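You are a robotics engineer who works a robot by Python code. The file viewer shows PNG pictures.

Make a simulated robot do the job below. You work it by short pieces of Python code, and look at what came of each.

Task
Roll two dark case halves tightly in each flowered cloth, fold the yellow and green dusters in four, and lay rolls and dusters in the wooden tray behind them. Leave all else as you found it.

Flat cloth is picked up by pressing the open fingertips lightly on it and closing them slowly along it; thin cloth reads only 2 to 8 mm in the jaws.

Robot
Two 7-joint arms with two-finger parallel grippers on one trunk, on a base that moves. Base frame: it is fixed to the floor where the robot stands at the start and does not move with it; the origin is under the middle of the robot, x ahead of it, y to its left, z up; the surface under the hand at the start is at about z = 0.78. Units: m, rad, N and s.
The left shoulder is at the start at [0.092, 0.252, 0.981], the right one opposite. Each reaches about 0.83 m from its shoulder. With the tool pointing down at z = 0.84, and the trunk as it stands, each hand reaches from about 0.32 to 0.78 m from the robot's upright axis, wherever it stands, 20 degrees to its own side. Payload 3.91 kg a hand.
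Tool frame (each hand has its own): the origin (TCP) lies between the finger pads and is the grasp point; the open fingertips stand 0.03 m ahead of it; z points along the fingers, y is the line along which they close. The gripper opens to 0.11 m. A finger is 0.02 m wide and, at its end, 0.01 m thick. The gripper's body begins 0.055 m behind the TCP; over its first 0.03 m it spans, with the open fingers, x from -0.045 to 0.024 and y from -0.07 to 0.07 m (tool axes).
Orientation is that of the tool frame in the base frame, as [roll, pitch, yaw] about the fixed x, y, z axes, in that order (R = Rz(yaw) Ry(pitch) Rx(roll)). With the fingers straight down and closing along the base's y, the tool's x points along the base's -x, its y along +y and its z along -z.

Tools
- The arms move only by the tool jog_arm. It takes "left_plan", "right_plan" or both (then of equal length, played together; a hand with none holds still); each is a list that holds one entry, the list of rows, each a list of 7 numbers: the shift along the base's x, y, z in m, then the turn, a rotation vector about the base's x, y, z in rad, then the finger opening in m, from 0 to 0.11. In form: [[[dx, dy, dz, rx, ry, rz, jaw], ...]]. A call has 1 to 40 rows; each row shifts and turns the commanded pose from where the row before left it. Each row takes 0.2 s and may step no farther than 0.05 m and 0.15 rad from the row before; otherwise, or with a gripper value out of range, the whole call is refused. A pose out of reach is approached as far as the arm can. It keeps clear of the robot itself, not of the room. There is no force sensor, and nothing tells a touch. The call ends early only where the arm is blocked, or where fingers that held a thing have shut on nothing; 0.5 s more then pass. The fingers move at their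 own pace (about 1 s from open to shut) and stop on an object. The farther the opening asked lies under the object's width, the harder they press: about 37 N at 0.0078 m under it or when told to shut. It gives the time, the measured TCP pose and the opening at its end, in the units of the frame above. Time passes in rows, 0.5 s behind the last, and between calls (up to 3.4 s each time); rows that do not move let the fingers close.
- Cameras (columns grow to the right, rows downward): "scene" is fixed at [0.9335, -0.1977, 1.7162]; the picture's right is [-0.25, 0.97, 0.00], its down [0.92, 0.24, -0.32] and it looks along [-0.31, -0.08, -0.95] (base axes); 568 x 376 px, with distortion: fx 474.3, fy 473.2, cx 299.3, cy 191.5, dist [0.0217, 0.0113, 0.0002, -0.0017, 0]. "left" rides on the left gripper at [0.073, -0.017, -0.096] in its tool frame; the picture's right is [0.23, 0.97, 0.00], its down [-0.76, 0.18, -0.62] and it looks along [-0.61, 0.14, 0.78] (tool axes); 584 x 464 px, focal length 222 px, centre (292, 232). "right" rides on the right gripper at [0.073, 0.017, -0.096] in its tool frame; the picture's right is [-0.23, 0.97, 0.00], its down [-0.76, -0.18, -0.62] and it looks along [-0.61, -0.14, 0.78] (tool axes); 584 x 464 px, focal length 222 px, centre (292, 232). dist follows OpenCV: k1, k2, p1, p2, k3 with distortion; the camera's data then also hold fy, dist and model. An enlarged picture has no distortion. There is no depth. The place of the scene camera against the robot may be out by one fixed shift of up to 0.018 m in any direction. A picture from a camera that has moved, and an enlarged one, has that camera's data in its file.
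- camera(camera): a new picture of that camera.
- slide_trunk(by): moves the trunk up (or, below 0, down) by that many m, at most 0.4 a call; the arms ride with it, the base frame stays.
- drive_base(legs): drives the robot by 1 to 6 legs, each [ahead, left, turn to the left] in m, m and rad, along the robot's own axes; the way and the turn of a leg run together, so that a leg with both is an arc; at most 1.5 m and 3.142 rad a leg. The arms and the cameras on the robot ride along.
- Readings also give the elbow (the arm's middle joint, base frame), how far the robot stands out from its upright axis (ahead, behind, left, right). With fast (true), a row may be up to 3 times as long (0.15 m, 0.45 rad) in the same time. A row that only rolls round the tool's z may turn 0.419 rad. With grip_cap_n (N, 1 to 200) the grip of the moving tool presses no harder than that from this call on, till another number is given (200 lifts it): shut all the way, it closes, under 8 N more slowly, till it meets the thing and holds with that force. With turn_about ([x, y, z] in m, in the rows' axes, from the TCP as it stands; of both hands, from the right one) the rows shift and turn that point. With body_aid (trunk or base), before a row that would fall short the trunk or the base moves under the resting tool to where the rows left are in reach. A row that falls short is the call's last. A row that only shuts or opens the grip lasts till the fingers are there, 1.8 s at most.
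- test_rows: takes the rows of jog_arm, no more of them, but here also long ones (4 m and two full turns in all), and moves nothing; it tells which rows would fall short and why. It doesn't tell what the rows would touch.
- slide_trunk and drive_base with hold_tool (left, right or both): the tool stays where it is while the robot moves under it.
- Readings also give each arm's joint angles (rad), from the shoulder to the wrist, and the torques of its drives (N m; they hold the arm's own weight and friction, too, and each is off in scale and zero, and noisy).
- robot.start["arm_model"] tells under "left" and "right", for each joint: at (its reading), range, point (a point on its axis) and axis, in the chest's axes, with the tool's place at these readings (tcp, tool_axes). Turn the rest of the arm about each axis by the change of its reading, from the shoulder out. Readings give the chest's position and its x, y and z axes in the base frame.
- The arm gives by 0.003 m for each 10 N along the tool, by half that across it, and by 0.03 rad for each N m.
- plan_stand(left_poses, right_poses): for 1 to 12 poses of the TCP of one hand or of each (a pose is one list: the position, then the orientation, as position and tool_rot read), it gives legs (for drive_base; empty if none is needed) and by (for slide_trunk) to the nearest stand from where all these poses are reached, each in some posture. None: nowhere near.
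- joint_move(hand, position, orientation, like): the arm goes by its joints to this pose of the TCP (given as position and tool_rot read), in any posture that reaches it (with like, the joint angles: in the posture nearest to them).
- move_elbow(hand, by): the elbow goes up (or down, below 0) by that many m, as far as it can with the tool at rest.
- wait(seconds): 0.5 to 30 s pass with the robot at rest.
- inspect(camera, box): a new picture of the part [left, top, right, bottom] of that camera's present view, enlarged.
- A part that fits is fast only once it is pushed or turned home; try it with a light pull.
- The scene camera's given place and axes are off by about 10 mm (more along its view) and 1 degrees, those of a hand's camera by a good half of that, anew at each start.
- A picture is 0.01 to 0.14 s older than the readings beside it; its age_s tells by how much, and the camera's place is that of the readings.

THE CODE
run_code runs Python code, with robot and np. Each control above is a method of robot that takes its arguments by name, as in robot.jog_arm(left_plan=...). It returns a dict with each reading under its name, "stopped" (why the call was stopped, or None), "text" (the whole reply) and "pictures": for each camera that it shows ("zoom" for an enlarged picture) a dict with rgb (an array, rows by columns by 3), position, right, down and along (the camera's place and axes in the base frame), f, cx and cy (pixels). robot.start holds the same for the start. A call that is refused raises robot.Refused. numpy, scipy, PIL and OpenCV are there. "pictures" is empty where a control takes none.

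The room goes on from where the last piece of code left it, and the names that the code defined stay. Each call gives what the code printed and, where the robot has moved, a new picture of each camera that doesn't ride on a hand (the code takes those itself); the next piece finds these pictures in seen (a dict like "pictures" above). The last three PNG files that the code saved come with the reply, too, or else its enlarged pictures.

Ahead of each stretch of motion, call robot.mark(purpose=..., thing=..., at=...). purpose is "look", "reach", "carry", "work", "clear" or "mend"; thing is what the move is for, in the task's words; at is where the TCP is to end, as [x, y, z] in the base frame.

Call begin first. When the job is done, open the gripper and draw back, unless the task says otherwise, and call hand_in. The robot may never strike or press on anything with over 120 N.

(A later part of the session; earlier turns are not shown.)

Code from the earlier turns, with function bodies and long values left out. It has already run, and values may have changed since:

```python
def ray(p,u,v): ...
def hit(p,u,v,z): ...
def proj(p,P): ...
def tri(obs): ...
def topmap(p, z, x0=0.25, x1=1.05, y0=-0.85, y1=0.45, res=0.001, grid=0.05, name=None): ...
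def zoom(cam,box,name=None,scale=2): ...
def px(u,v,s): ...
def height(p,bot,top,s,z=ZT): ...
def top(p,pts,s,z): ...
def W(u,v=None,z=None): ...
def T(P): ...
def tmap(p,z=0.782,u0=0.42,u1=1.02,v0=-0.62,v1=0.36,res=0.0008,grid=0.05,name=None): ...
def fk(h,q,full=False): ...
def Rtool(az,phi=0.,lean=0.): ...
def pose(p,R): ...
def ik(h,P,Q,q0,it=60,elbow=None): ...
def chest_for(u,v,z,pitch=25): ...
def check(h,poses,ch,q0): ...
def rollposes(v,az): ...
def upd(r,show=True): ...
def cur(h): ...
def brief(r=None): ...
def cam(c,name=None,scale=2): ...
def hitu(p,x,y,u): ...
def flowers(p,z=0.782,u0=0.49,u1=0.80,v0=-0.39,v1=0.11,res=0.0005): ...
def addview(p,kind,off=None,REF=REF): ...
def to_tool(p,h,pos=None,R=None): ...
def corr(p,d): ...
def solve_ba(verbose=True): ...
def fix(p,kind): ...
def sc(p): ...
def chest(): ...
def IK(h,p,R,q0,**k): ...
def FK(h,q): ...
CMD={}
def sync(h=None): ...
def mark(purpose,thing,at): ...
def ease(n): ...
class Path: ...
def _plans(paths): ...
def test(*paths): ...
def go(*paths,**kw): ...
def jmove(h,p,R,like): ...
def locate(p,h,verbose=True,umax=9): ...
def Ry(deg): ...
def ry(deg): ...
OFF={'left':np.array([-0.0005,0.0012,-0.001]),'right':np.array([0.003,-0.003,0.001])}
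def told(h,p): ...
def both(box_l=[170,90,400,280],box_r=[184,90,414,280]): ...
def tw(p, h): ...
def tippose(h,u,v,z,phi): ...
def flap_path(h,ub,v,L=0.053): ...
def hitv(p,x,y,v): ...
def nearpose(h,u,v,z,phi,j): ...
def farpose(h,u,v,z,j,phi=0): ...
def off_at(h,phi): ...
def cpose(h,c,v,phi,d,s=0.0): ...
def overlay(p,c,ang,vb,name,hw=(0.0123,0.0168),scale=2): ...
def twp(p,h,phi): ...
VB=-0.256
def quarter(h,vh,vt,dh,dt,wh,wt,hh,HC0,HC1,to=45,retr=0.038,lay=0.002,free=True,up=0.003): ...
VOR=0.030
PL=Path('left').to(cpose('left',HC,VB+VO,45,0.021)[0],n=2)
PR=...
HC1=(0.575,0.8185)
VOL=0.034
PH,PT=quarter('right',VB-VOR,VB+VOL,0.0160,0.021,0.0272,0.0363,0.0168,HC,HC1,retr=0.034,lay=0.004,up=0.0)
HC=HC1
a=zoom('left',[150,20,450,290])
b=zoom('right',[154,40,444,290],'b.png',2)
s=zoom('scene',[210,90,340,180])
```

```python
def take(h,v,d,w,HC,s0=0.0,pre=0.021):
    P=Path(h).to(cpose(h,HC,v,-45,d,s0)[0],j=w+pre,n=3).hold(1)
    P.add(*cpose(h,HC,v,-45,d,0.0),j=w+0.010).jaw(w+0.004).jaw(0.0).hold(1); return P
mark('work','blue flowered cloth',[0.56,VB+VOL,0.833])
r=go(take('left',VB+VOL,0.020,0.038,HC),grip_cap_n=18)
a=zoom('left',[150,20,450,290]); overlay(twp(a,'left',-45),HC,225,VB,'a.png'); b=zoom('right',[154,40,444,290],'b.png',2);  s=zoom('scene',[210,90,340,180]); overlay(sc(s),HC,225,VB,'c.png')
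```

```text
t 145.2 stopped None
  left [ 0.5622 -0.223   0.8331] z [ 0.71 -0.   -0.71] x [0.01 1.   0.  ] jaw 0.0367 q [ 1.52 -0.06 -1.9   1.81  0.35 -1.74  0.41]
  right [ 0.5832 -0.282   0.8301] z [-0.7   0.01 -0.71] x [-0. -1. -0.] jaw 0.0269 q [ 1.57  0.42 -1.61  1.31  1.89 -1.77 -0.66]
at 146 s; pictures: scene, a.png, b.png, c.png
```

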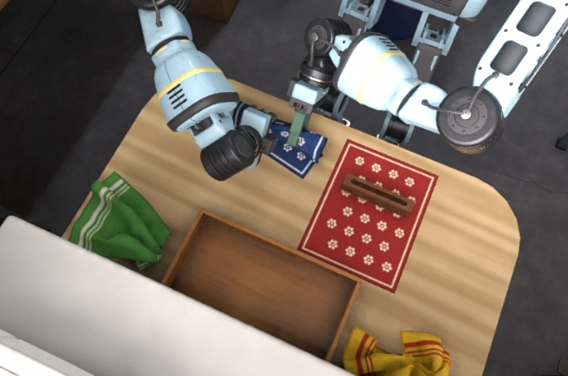

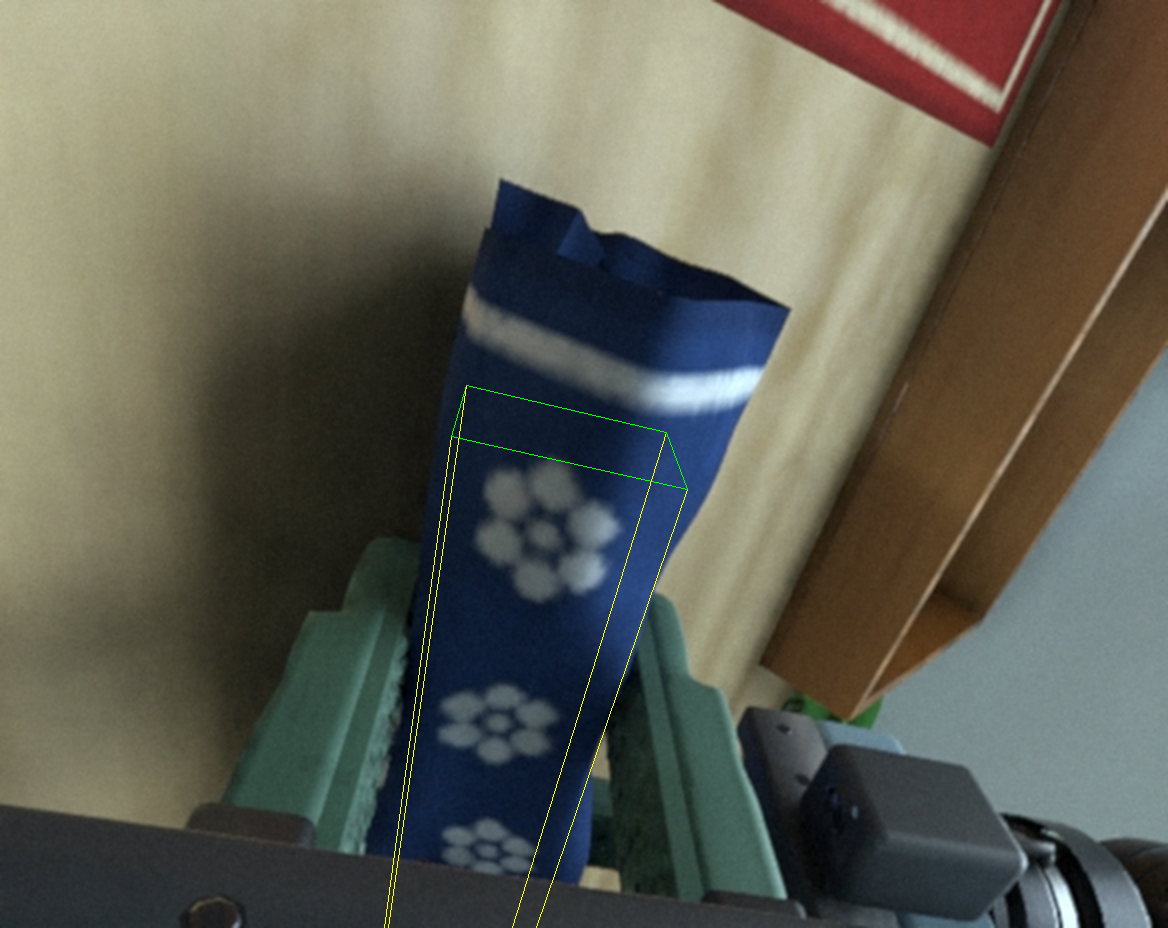

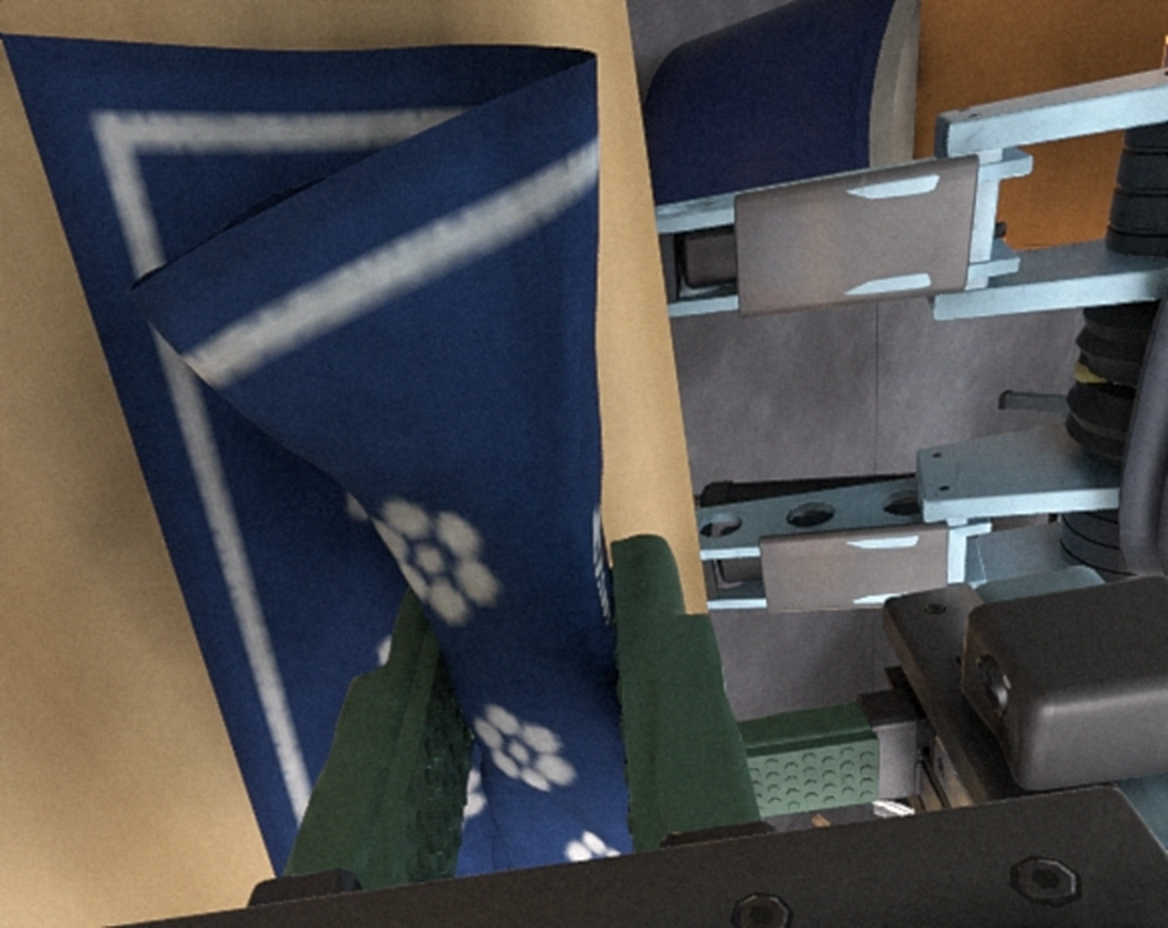

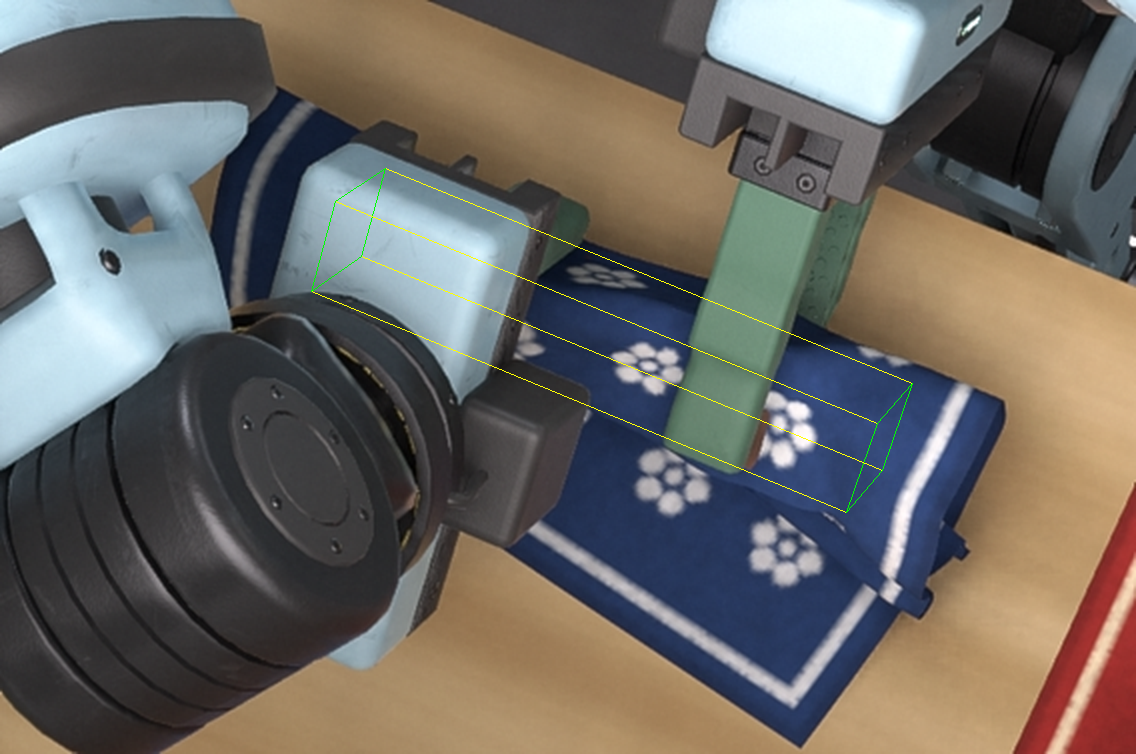

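```python
s=zoom('scene',[210,90,340,180]); print(T(hit(sc(s),*px(801,747,2),0.7805)),T(hit(sc(s),*px(510,548,2),0.7805)))
HC1=(0.570,0.8175)
mark('work','blue flowered cloth',[0.585,VB+VOL,0.83])
PH,PT=quarter('left',VB+VOL,VB-0.034,0.020,0.0160,0.0367,0.028,0.0123,HC,HC1,retr=0.036,lay=0.004,up=-0.001)
t=test(PH,PT)
if 'every row is in reach' in t['text']:
    r=go(PH,PT); HC=HC1
    b=zoom('right',[134,20,434,290]); overlay(twp(b,'right',-45),HC,315,VB,'b.png'); a=zoom('left',[140,40,430,290],'a.png',2);  s=zoom('scene',[210,90,340,180]); overlay(sc(s),HC,315,VB,'c.png')
```

```text
[ 0.6421 -0.1741  0.7805] [ 0.6232 -0.2635  0.7805]
left rows 19 max step 0.004 0.142
right rows 19 max step 0.029 0.142
every row is in reach
t 154.1 stopped None
  left [ 0.5845 -0.2235  0.8328] z [-0.71  0.   -0.71] x [-0.  1.  0.] jaw 0.0363 q [ 1.47 -0.29 -1.33  0.58  1.61 -1.89 -0.66]
  right [ 0.5285 -0.2863  0.8539] z [ 0.71  0.   -0.71] x [-0.   -1.   -0.01] jaw 0.0531 q [ 1.42  0.7  -1.9   2.45  0.03 -1.7   0.25]
at 155 s; pictures: scene, b.png, a.png, c.png
```

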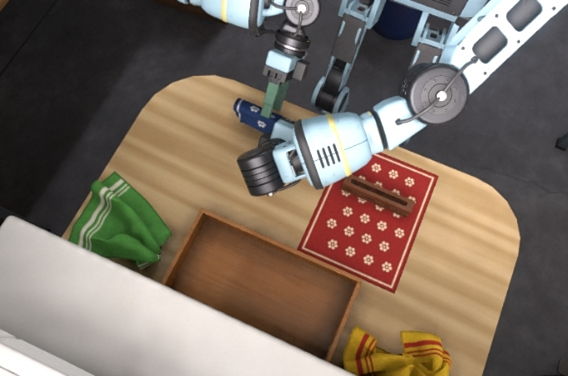

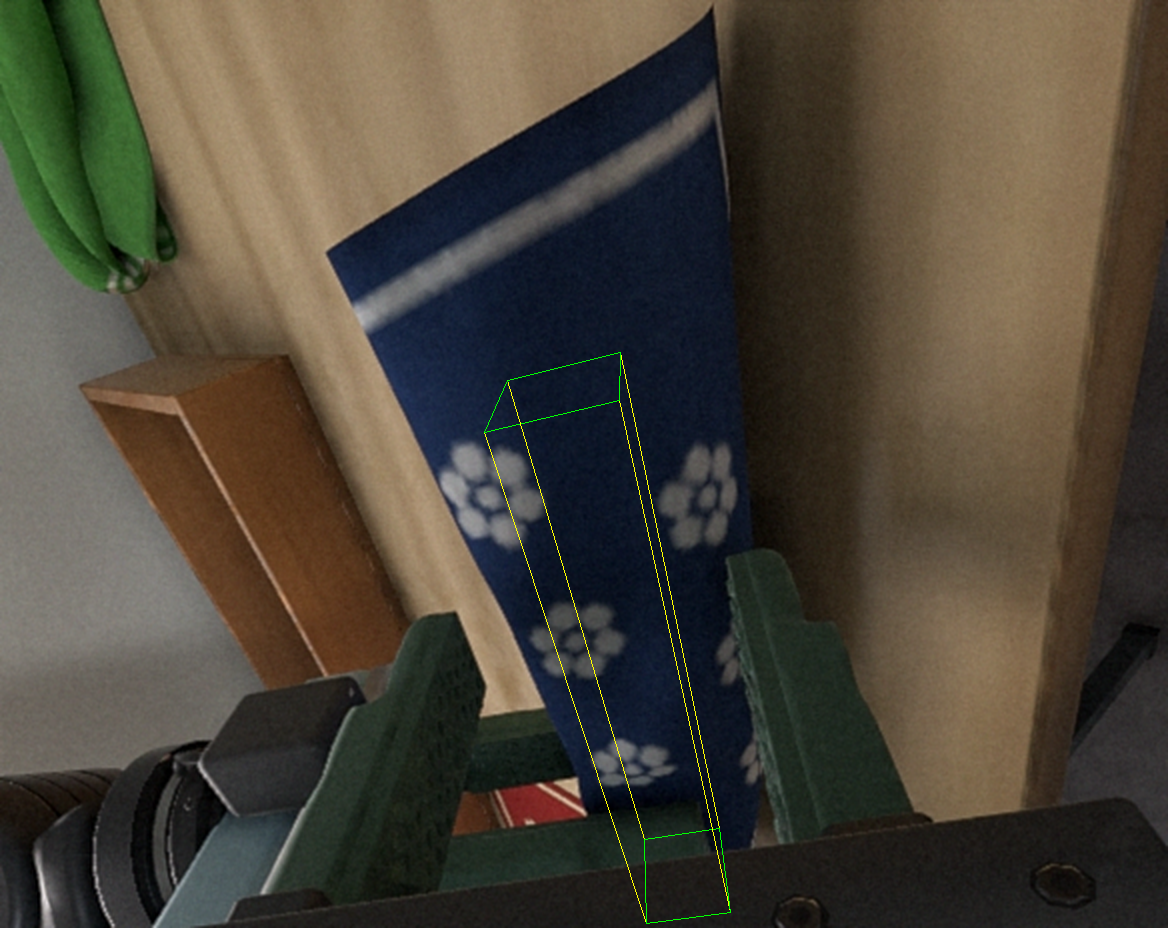

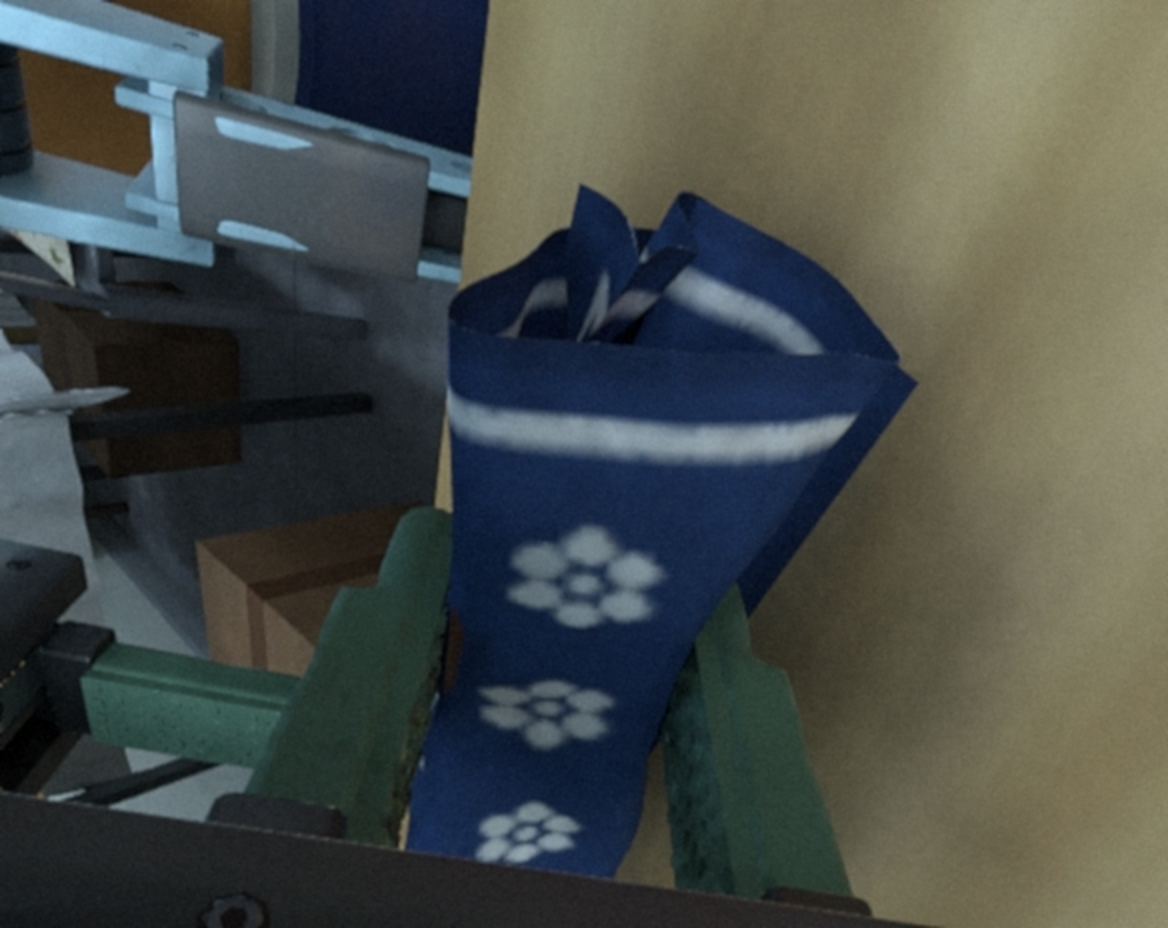

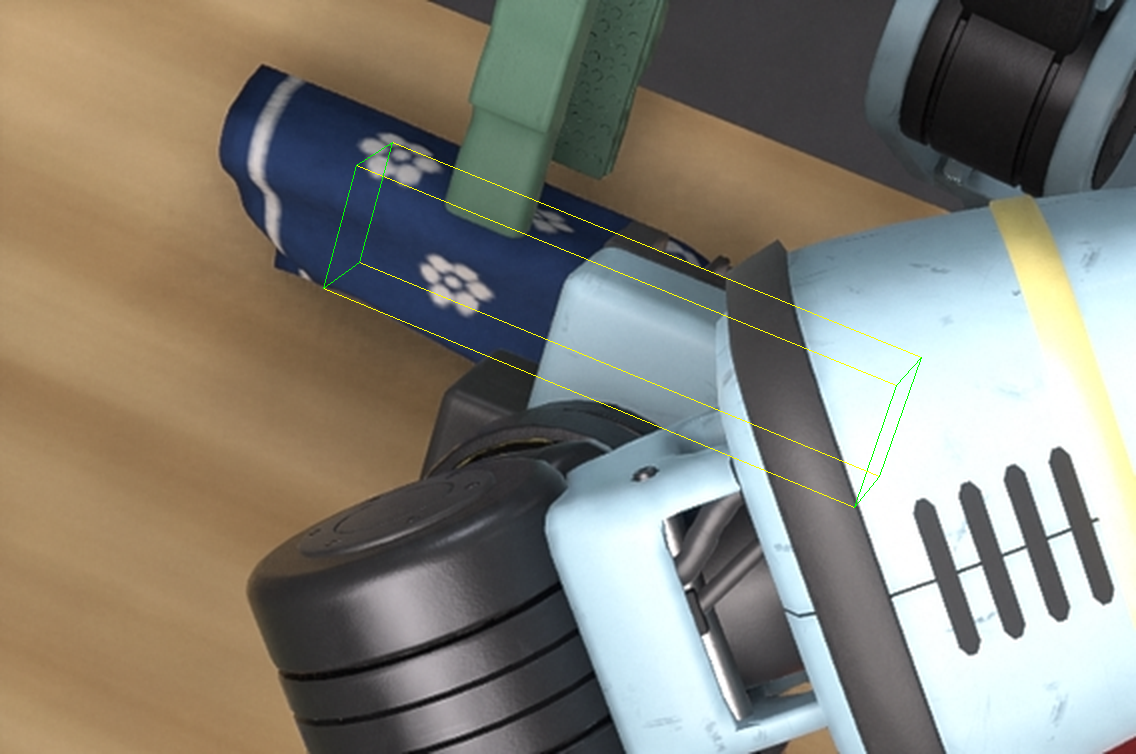

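```python
VOR=0.034
mark('work','blue flowered cloth',[0.558,VB-VOR,0.829])
r=go(take('right',VB-VOR,0.0160,0.029,HC,s0=-0.001,pre=0.024),grip_cap_n=18)
b=zoom('right',[134,20,434,290]); overlay(twp(b,'right',-45),HC,315,VB,'b.png'); a=zoom('left',[140,40,430,290],'a.png',2);  s=zoom('scene',[210,90,340,180]); overlay(sc(s),HC,315,VB,'c.png')
```

```text
dev right [-0.0003 -0.0004  0.0018] 0.011
t 162.6 stopped None
  left [ 0.5842 -0.2239  0.8313] z [-0.7  -0.   -0.71] x [-0.01  1.    0.  ] jaw 0.0364 q [ 1.46 -0.29 -1.33  0.59  1.6  -1.88 -0.65]
  right [ 0.5552 -0.2864  0.8294] z [ 0.71  0.   -0.71] x [-0.   -1.   -0.01] jaw 0.0274 q [ 1.4   0.71 -1.89  2.33  0.02 -1.59  0.25]
at 163 s; pictures: scene, b.png, a.png, c.png
```

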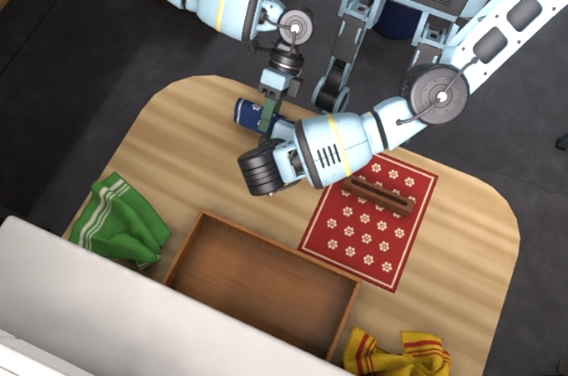

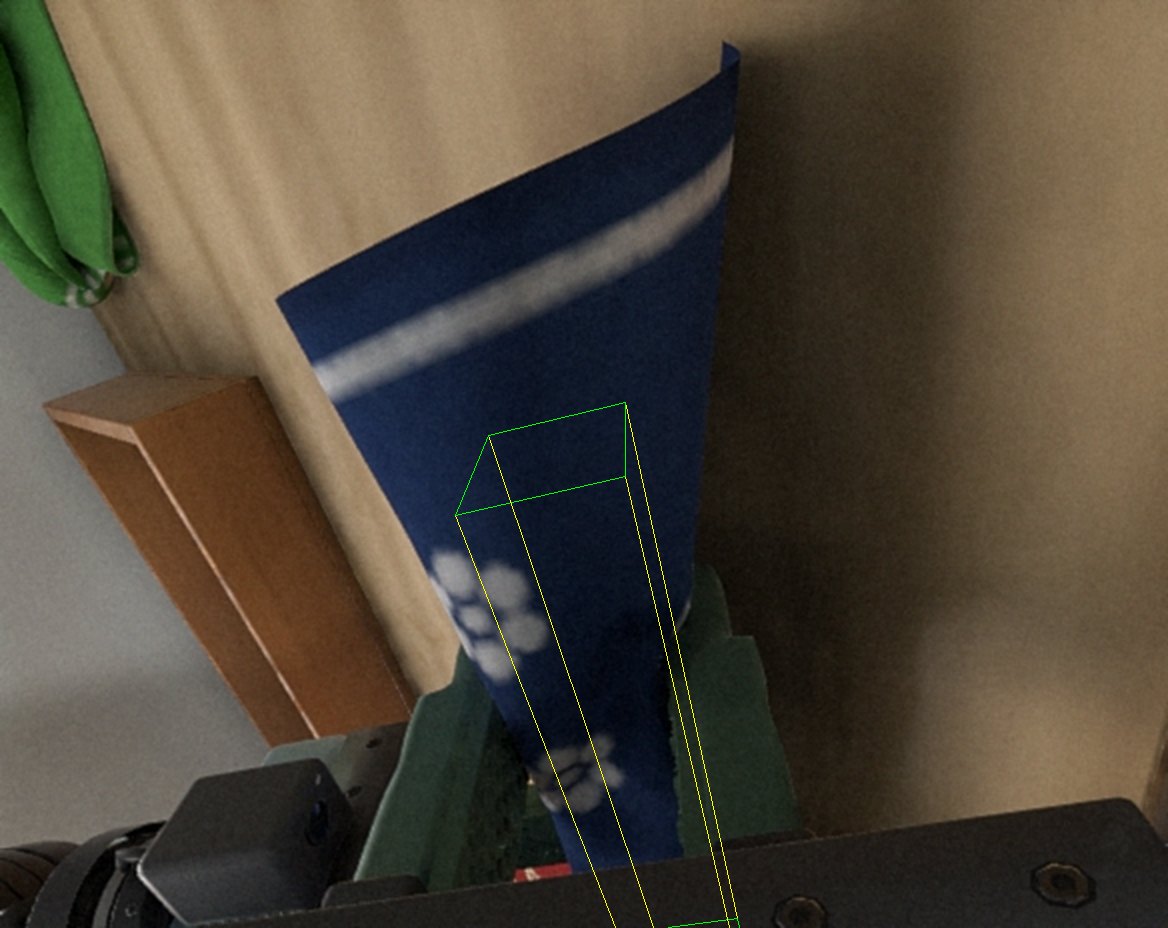

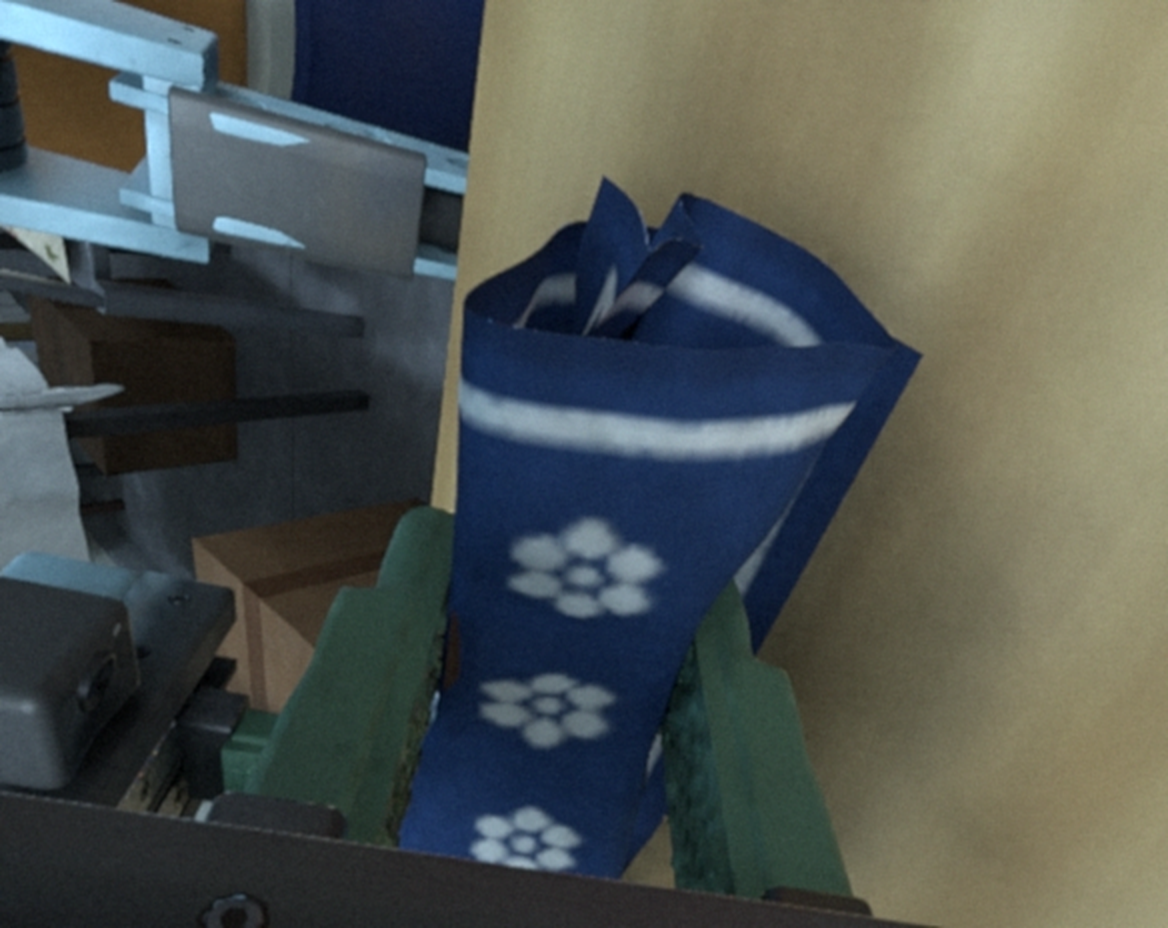

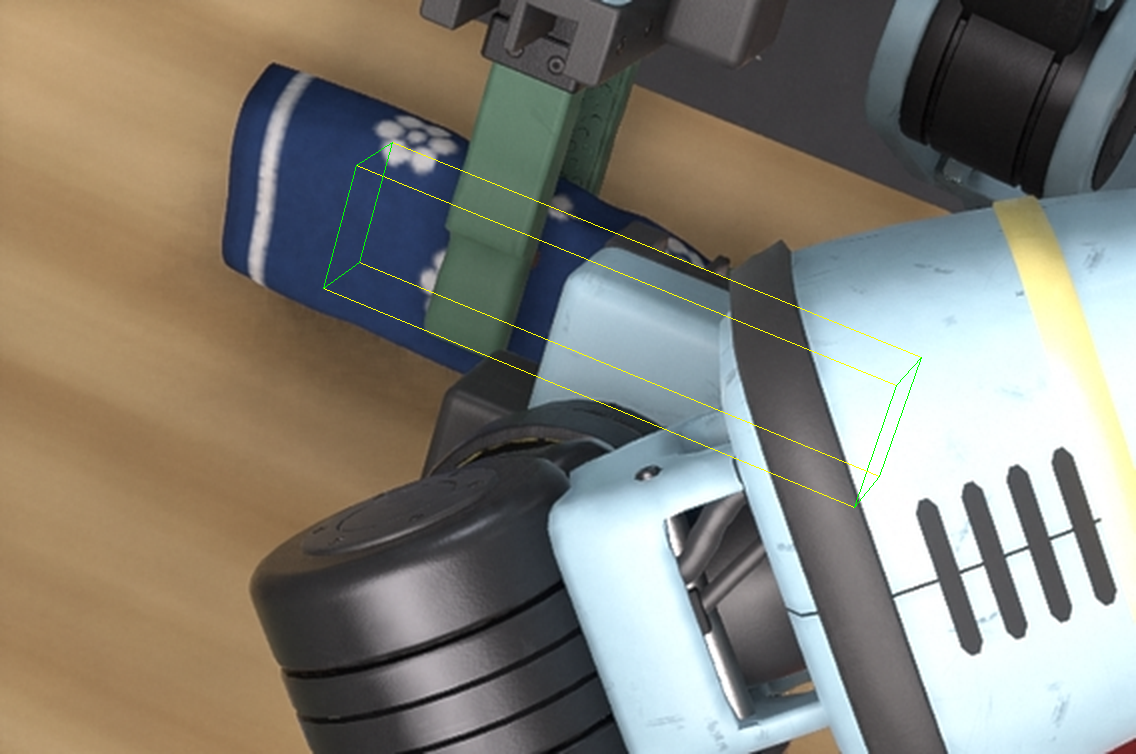

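```python
mark('work','blue flowered cloth',[0.568,VB-VOR,0.817])
PH,PT=quarter('right',VB-VOR,VB+VOL,0.0160,0.020,0.0274,0.0364,0.0168,HC,(0.566,0.8175),to=0,retr=0.034,lay=0.0035,free=False)
VR=-0.0205
PT.pts=PT.pts[:4]; PT.p,PT.R,PT.j=PT.pts[-1]
tl=told('left',[0.5345,VR+0.064,0.865])
PT.to(tl,Rtool(90),0.03,via=[PT.p+ry(45)@np.array([0,0.02,0.04]),[0.60,-0.08,0.92],[0.545,0.03,0.90]],rs=(0.05,0.8),js=(0.4,0.9),n=12)
t=test(PH,PT); print(np.array([x[0] for x in PT.pts]))
if 'every row is in reach' in t['text']:
    r=go(PH,PT)
    b=zoom('right',[134,20,434,290],'b.png',2); s=zoom('scene',[210,80,340,170],'c.png',2); La=cam('left','a.png')
```

```text
right rows 16 max step 0.003 0.142
left rows 16 max step 0.031 0.111
every row is in reach
[[ 0.5832 -0.2231  0.8341]
 [ 0.5832 -0.2231  0.8341]
 [ 0.5897 -0.2213  0.842 ]
 [ 0.5993 -0.2189  0.8516]
 [ 0.606  -0.2098  0.8603]
 [ 0.6093 -0.193   0.8703]
 [ 0.6088 -0.1704  0.8796]
 [ 0.6049 -0.144   0.8875]
 [ 0.5984 -0.1152  0.8935]
 [ 0.5897 -0.0854  0.8971]
 [ 0.5797 -0.0558  0.8983]
 [ 0.5689 -0.0277  0.8968]
 [ 0.5582 -0.0024  0.8927]
 [ 0.5482  0.0189  0.8859]
 [ 0.54    0.0345  0.8766]
 [ 0.535   0.0424  0.866 ]]
  dev right [-0.0002  0.      0.0019] 0.008
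t 166.2 stopped None
  left [0.5343 0.042  0.866 ] z [-0. -0. -1.] x [-0.  1. -0.] jaw 0.0304 q [ 1.47  0.84 -1.46  2.23  1.16 -1.56 -0.19]
  right [ 0.5626 -0.286   0.8177] z [ 0.    0.01 -1.  ] x [-0.   -1.   -0.01] jaw 0.0272 q [ 1.56  0.68 -1.68  2.02  1.14 -1.39 -0.17]
at 167 s; pictures: scene, b.png, c.png, a.png
```

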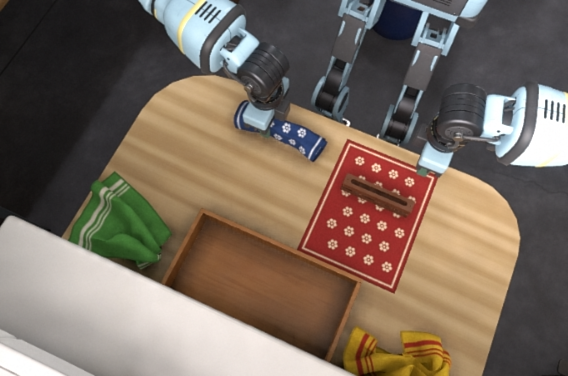

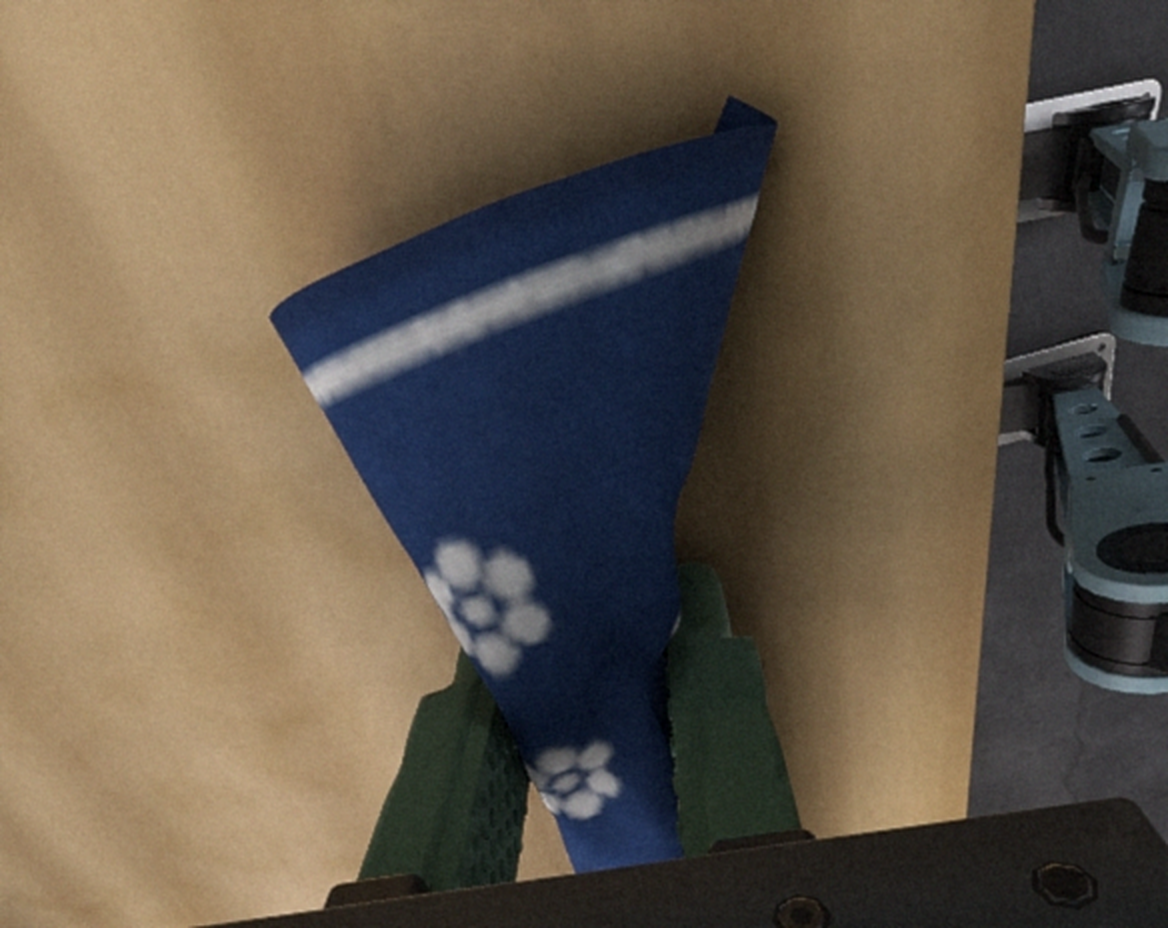

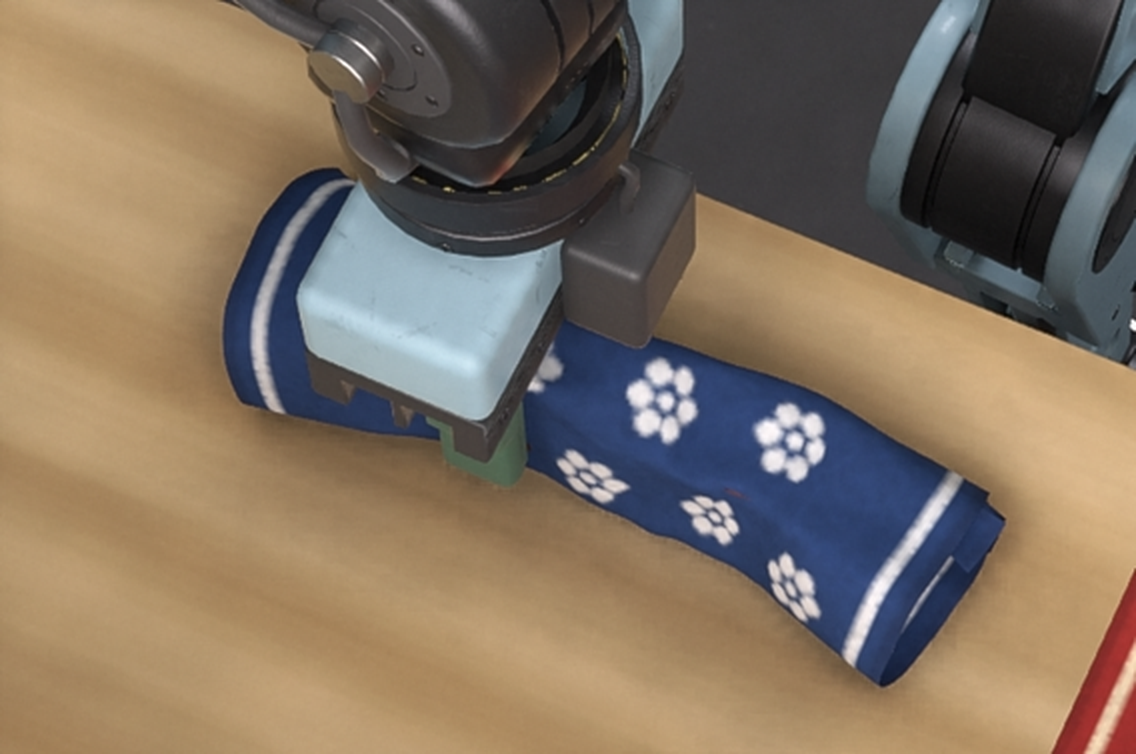

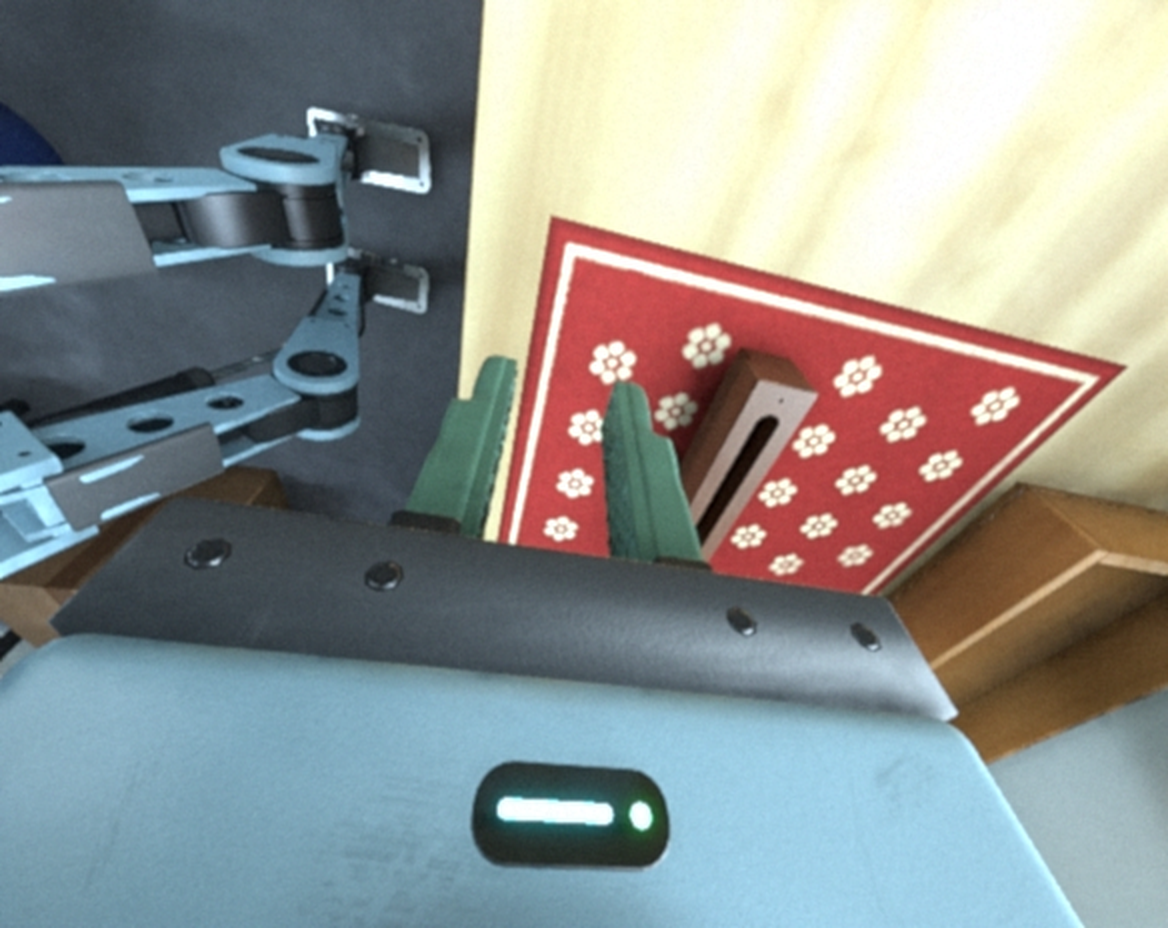

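```python
_,o=locate(La,'left')
p=CMD['right'][0]; t=p+np.array([0.006,-0.160,0.0012]); mark('carry','blue roll',t)
P=Path('right').to(t+[0.016,0,0.012],via=[p+[0.0,0,0.04],p+[0.03,-0.08,0.045],t+[0.04,0,0.04]],n=8).to(t,n=3,via=[t+[0.007,0,0.003]]).hold(1)
r=go(P)
s=zoom('scene',[140,50,280,145],'c.png',2); b=zoom('right',[134,20,434,290],'b.png',2)
```

```text
left n 15 true - told [-0.0012 -0.0005 -0.0001] rot [-0.0032  0.0023 -0.0011] cost 2.8
t 169.8 stopped None
  left [0.5346 0.0417 0.8662] z [-0. -0. -1.] x [-0.  1. -0.] jaw 0.0304 q [ 1.47  0.84 -1.46  2.23  1.16 -1.56 -0.19]
  right [ 0.5683 -0.4468  0.8176] z [-0.    0.01 -1.  ] x [-0. -1. -0.] jaw 0.0272 q [ 1.57  1.1  -1.67  2.04  1.2  -1.26 -0.57]
at 170 s; pictures: scene, c.png, b.png
```

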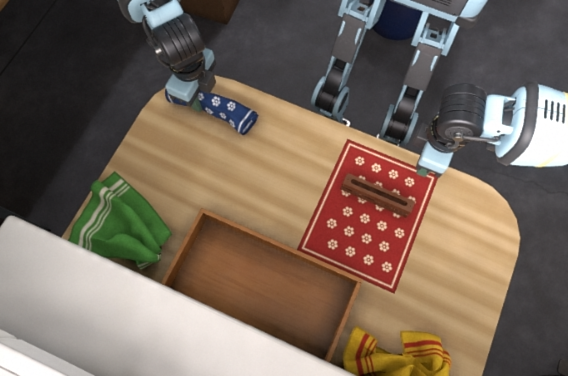

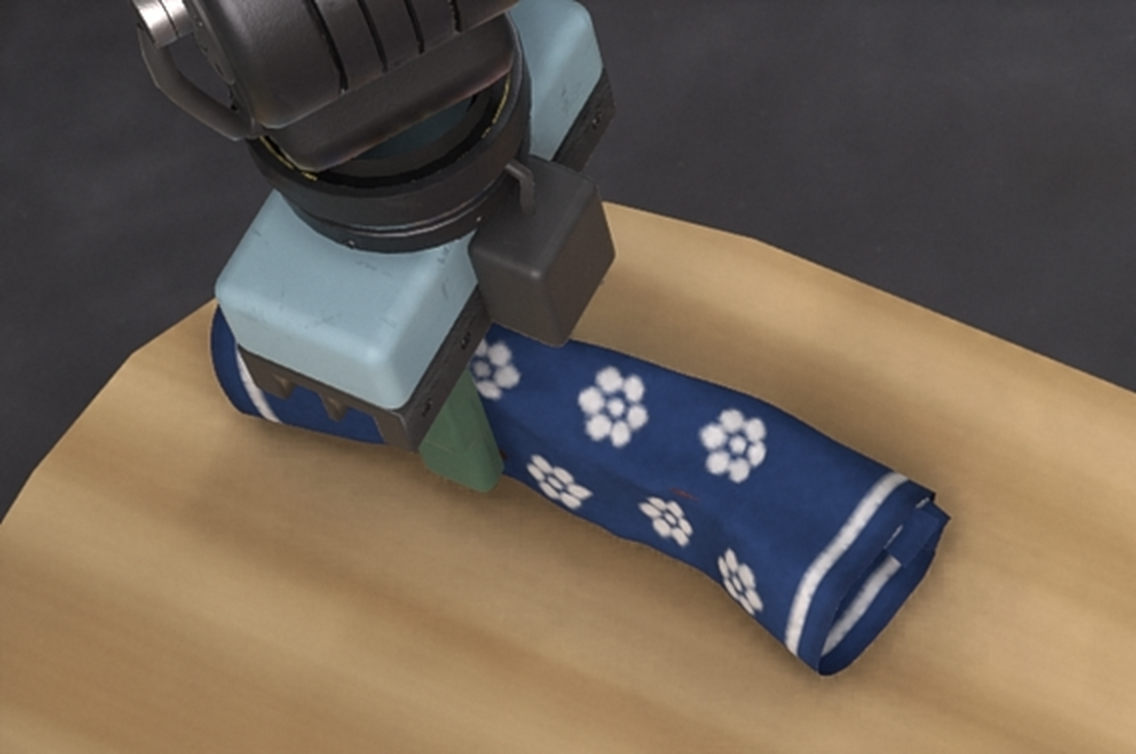

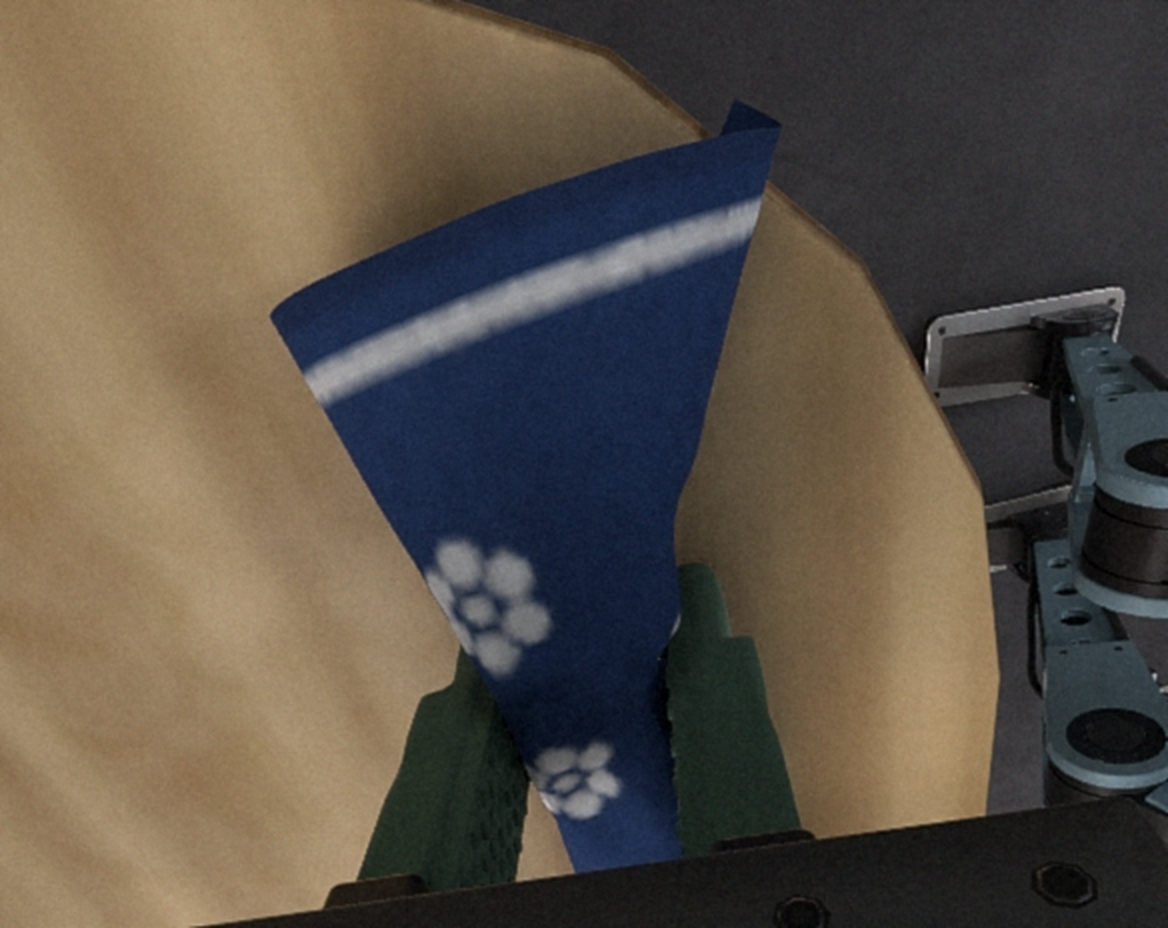

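```python
mark('clear','blue roll',CMD['right'][0]+[0,0,0.05])
r=go(Path('right').jaw(0.045).jaw(0.058))
OFF['left']=np.array([-0.0013,-0.0003,-0.0003]); SP=0.064
p=CMD['right'][0]; t=told('right',[0.5305,VR-SP,0.845]); mark('reach','red flowered cloth',[0.53,VR-SP,0.812])
PR=Path('right').to(t,Rtool(-90),0.021,via=[p+[0,0,0.11],[0.55,-0.25,0.90],[0.528,VR-SP-0.03,0.89]],js=(0.35,0.8),v=0.044)
PL=Path('left').hold(len(PR.pts)-3).to(told('left',[0.5305,VR+SP,0.845]),j=0.021,n=3)
t=test(PL,PR); r=go(PL,PR)
Ra=cam('right','a.png'); La=cam('left'); locate(Ra,'right'); locate(La,'left'); s=zoom('scene',[140,50,280,145],'c.png',2);
```

```text
t 170.7 stopped None
  left [0.5345 0.0416 0.8661] z [-0. -0. -1.] x [-0.  1. -0.] jaw 0.0304 q [ 1.47  0.84 -1.46  2.23  1.16 -1.56 -0.19]
  right [ 0.5682 -0.4469  0.8176] z [-0.    0.01 -1.  ] x [-0. -1. -0.] jaw 0.0581 q [ 1.57  1.11 -1.67  2.04  1.2  -1.26 -0.57]
left rows 13 max step 0.009 0.0
right rows 13 max step 0.041 0.0
every row is in reach
t 173.9 stopped None
  left [0.5318 0.0431 0.8449] z [-0. -0. -1.] x [-0.  1. -0.] jaw 0.0203 q [ 1.43  0.84 -1.49  2.21  1.11 -1.53 -0.2 ]
  right [ 0.5261 -0.0808  0.8435] z [ 0. -0. -1.] x [-0. -1.  0.] jaw 0.0203 q [ 1.59  0.08 -1.67  1.76  1.19 -1.52  0.14]
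right n 10 true - told [ 0.0036 -0.0034  0.002 ] rot [-0.0063 -0.0046 -0.0033] cost 31.1
left n 9 true - told [-0.0007 -0.0005 -0.0006] rot [-0.0048  0.0016 -0.0018] cost 2.7
at 174 s; pictures: scene, a.png, c.png
```

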